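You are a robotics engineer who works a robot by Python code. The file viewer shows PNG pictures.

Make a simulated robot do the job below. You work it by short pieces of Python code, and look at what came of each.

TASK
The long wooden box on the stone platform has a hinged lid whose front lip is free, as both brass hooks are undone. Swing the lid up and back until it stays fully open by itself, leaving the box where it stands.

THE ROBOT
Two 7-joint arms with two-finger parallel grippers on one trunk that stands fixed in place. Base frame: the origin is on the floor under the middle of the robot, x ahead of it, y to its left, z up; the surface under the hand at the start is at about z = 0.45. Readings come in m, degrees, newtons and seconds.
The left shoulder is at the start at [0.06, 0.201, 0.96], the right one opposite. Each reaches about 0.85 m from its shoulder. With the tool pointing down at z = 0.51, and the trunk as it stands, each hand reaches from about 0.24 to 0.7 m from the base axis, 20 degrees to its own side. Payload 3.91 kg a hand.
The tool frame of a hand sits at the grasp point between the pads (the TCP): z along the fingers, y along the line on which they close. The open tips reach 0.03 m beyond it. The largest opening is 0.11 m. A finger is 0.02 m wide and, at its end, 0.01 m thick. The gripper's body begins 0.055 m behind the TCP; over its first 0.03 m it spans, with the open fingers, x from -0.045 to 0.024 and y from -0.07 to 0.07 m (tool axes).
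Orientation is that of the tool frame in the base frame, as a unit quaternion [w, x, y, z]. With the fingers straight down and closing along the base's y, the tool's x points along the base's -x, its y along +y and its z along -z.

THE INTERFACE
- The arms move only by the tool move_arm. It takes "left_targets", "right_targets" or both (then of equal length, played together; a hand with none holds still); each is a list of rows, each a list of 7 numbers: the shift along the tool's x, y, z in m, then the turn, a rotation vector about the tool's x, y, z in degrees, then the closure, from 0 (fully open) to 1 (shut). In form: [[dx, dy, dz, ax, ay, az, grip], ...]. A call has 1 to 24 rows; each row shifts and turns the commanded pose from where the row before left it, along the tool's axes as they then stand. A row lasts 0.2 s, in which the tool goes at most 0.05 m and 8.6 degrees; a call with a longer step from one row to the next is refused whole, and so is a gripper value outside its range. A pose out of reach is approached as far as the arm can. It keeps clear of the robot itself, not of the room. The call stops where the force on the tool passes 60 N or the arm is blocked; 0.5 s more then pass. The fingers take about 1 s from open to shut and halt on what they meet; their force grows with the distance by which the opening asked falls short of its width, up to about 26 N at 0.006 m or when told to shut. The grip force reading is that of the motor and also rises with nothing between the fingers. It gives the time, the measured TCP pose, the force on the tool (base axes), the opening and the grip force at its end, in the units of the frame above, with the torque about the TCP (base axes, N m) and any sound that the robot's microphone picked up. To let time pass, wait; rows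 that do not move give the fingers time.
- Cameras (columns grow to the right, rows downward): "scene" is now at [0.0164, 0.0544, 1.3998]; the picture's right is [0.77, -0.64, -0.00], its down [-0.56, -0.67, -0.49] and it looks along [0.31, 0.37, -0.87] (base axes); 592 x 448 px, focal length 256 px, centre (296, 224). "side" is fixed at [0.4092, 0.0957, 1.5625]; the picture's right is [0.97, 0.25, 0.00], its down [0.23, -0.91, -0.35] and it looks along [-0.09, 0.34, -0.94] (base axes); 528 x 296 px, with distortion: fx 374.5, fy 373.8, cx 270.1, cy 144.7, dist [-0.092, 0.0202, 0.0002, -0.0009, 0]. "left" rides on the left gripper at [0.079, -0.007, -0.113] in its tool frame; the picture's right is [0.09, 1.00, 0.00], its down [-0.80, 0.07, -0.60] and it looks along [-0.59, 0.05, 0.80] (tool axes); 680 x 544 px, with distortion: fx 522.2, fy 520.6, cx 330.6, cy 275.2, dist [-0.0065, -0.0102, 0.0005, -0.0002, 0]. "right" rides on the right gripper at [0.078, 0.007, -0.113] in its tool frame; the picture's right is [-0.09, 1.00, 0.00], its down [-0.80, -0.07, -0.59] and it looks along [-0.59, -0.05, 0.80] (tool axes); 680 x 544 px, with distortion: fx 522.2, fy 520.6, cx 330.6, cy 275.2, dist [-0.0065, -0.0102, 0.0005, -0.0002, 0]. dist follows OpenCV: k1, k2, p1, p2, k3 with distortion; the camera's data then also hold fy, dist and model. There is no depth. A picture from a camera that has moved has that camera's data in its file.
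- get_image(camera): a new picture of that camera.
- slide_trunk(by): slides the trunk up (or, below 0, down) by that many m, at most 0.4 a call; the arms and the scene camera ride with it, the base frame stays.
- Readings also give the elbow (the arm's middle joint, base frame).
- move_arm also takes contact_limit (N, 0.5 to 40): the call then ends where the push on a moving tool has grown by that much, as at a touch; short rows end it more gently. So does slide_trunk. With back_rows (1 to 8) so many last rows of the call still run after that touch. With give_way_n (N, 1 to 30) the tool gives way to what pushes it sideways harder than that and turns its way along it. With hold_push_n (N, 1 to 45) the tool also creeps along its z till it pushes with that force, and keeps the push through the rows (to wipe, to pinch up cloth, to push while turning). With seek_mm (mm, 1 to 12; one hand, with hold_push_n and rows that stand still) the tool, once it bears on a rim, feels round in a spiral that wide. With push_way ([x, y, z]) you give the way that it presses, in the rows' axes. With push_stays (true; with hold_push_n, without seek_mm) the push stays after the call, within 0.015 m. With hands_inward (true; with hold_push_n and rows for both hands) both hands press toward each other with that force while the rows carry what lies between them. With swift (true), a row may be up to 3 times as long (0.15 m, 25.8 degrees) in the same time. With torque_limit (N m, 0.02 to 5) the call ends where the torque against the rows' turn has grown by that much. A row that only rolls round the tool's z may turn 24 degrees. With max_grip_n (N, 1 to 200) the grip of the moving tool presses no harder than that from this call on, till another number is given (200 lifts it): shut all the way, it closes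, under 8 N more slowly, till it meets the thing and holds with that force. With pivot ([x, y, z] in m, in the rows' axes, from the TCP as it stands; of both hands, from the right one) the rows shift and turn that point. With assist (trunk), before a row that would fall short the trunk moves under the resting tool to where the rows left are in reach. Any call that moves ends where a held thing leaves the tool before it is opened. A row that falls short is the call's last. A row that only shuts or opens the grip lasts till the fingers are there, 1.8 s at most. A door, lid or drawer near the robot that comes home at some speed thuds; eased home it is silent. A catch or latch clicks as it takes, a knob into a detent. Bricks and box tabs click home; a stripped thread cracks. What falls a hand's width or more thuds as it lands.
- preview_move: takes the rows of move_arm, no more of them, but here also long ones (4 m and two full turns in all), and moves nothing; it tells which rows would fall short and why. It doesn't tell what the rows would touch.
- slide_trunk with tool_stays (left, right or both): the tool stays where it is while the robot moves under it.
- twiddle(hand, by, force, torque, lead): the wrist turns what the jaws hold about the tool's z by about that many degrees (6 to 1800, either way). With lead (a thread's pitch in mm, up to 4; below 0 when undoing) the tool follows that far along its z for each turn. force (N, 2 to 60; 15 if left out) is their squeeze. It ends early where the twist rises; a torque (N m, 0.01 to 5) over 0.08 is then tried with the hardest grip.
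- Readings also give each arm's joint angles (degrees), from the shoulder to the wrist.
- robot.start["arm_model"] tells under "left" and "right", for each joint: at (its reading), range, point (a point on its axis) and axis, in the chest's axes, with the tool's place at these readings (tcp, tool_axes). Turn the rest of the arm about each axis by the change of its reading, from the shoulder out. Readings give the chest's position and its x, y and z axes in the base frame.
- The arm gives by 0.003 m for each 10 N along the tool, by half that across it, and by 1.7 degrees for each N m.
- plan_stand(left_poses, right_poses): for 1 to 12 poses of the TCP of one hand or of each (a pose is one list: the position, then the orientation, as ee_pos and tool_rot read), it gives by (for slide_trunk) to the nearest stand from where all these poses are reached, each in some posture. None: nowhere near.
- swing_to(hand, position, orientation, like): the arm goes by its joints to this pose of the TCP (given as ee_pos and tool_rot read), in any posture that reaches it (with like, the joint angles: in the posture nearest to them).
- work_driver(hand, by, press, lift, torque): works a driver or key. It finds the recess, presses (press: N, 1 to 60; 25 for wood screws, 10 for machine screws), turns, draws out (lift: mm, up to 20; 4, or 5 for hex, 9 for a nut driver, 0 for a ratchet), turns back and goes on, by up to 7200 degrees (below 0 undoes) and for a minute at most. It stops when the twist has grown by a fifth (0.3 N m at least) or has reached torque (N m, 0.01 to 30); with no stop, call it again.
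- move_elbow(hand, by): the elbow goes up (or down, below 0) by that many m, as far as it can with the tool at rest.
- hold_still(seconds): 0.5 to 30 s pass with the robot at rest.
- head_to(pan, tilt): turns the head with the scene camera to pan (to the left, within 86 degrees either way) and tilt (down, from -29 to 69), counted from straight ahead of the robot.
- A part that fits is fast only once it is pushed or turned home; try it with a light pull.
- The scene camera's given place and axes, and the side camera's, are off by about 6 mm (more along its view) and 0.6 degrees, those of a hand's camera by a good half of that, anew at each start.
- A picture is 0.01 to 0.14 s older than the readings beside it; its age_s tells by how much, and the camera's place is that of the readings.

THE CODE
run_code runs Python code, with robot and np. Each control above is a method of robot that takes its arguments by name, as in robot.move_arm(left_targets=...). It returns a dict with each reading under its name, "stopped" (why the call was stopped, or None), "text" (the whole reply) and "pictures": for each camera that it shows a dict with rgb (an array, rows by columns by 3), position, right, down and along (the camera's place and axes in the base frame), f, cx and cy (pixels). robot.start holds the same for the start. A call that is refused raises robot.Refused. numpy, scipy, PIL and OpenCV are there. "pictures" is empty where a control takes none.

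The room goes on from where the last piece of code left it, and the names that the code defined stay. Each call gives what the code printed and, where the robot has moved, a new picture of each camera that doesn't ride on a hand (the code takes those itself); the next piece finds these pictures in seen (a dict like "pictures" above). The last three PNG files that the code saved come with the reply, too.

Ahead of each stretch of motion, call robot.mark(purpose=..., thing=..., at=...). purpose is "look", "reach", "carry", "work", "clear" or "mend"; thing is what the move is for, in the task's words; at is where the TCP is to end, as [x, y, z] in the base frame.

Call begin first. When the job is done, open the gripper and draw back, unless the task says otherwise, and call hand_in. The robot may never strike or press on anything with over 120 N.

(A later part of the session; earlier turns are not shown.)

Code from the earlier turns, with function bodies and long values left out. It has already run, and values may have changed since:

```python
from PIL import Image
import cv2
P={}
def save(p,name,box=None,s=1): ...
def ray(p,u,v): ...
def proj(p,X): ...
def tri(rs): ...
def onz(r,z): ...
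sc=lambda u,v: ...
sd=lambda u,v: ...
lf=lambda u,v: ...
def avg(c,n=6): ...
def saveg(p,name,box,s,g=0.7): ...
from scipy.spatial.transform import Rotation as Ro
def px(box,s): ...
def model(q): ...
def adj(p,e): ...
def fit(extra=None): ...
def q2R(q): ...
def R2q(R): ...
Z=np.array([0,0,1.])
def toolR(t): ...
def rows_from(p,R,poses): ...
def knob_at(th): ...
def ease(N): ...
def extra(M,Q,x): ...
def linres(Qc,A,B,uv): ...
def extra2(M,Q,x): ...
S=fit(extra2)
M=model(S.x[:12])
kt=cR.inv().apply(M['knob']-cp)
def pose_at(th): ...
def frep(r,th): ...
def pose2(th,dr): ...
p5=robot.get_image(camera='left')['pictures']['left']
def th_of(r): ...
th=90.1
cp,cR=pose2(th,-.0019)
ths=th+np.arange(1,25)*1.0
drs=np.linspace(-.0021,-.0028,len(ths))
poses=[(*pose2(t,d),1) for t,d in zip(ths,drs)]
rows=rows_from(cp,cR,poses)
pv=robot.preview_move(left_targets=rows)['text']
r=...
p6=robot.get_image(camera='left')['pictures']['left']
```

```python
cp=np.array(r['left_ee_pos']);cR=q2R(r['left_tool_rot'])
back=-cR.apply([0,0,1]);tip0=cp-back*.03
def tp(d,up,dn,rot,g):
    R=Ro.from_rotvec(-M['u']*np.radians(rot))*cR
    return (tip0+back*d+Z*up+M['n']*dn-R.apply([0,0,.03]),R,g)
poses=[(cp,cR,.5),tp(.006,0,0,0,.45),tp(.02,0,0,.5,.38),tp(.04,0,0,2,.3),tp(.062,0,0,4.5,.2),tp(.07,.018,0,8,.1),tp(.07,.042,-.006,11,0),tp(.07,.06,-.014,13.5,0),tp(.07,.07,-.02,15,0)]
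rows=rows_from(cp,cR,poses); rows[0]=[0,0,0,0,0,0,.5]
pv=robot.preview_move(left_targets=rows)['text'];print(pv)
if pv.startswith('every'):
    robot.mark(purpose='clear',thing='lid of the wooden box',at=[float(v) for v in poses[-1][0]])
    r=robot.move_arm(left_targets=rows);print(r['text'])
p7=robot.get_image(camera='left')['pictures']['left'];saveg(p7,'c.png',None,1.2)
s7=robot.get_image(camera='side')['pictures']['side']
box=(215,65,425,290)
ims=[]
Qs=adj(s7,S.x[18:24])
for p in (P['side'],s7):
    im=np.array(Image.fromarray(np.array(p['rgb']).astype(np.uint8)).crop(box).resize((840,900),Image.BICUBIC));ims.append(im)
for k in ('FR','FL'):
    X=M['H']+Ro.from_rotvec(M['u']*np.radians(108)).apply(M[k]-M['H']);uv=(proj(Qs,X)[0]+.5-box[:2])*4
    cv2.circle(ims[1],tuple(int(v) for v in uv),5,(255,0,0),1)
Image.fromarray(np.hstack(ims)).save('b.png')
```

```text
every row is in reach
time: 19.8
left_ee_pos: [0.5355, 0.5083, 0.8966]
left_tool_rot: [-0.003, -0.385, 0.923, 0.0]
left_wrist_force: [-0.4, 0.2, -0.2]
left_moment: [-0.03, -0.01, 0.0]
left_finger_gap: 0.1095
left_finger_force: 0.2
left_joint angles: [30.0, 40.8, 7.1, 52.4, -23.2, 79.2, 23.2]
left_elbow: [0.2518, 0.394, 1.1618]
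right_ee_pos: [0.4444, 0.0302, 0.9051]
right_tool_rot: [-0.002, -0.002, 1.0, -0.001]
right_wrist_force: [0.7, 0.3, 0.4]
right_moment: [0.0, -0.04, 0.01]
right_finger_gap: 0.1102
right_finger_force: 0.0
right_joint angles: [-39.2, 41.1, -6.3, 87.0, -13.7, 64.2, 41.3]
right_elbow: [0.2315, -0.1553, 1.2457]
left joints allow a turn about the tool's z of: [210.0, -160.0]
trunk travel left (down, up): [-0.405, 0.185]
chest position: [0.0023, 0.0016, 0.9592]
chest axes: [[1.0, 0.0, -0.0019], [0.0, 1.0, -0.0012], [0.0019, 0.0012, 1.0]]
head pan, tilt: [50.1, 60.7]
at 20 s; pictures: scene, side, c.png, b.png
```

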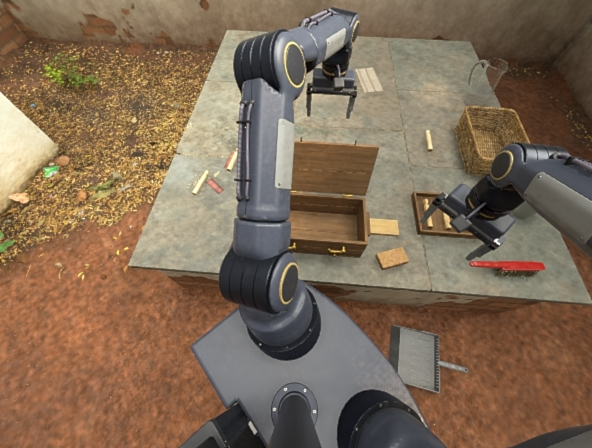

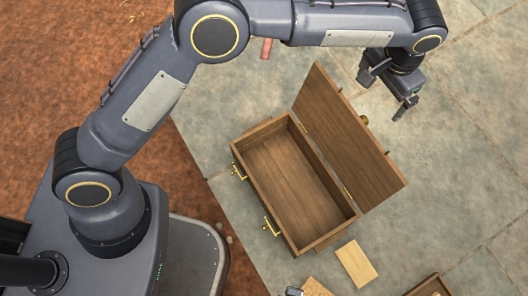

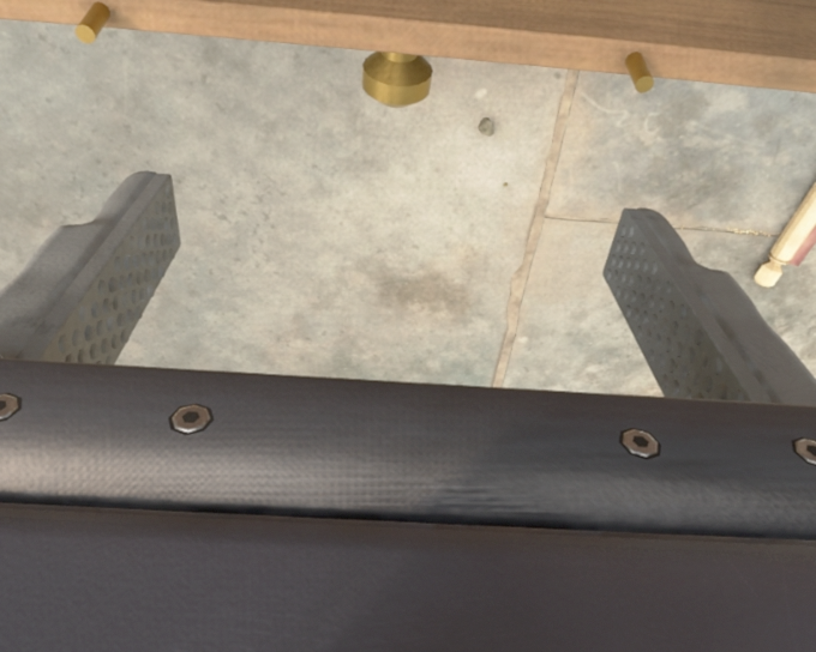

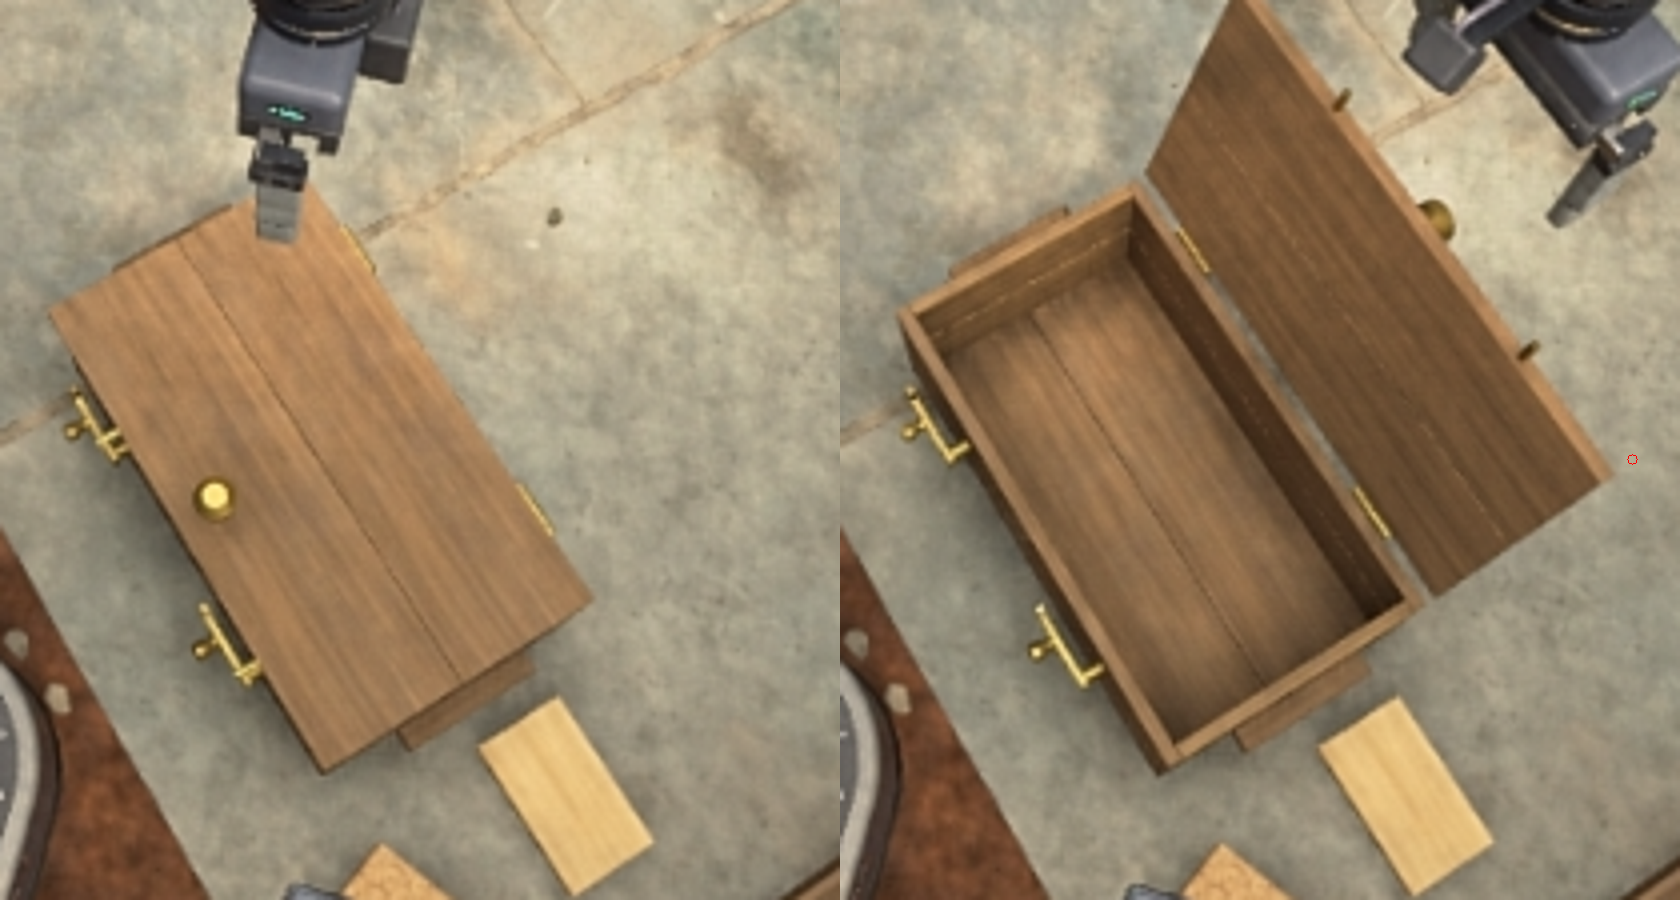

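```python
import time
obs=np.array([box[0]+(1614-840)/4-.5,box[1]+475/4-.5])
for t in range(101,110):
    X=M['H']+Ro.from_rotvec(M['u']*np.radians(t)).apply(M['FR']-M['H'])
    print(t,(proj(Qs,X)[0]-obs).round(1),((proj(adj(p7,S.x[24:30]),knob_at(t))[0]+.5)*1.2).round(1))
time.sleep(3)
g=robot.get_image(camera='left');p8=g['pictures']['left'];s8=robot.get_image(camera='side')['pictures']['side']
gr=lambda p,b:cv2.cvtColor(np.array(p['rgb']).astype(np.uint8),cv2.COLOR_RGB2GRAY)[b[1]:b[3],b[0]:b[2]].astype(np.float32)
print(g['text'][:60])
print('lid drift px',cv2.phaseCorrelate(gr(p7,(270,0,398,128)),gr(p8,(270,0,398,128))))
print('hook shift px',cv2.phaseCorrelate(gr(P['side'],(254,210,274,240)),gr(s8,(254,210,274,240))))
save(s8,'b.png',None,2)
```

```text
101 [-3.1  1.1] [399.2  56.3]
102 [-1.9  0.4] [398.5  64. ]
103 [-0.8 -0.3] [397.8  71.4]
104 [ 0.4 -1. ] [397.1  78.5]
105 [ 1.5 -1.7] [396.5  85.3]
106 [ 2.5 -2.4] [395.8  92. ]
107 [ 3.6 -3.1] [395.2  98.3]
108 [ 4.6 -3.8] [394.6 104.4]
109 [ 5.6 -4.4] [394.  110.3]
taken
lid drift px ((0.01523920526908995, -0.01087522743537761), 0.9546505024190992)
hook shift px ((-0.2844735365859954, 0.0772443301137784), 0.5930800088246664)
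at 20 s; pictures: b.png
```

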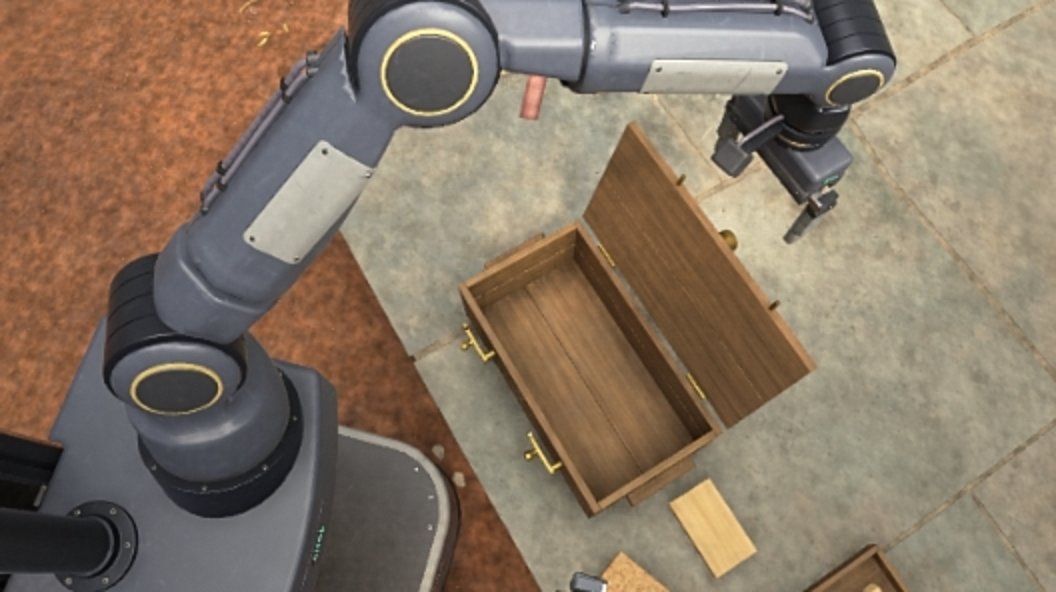

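Request:
hand_in()

```text
Handed in.
```

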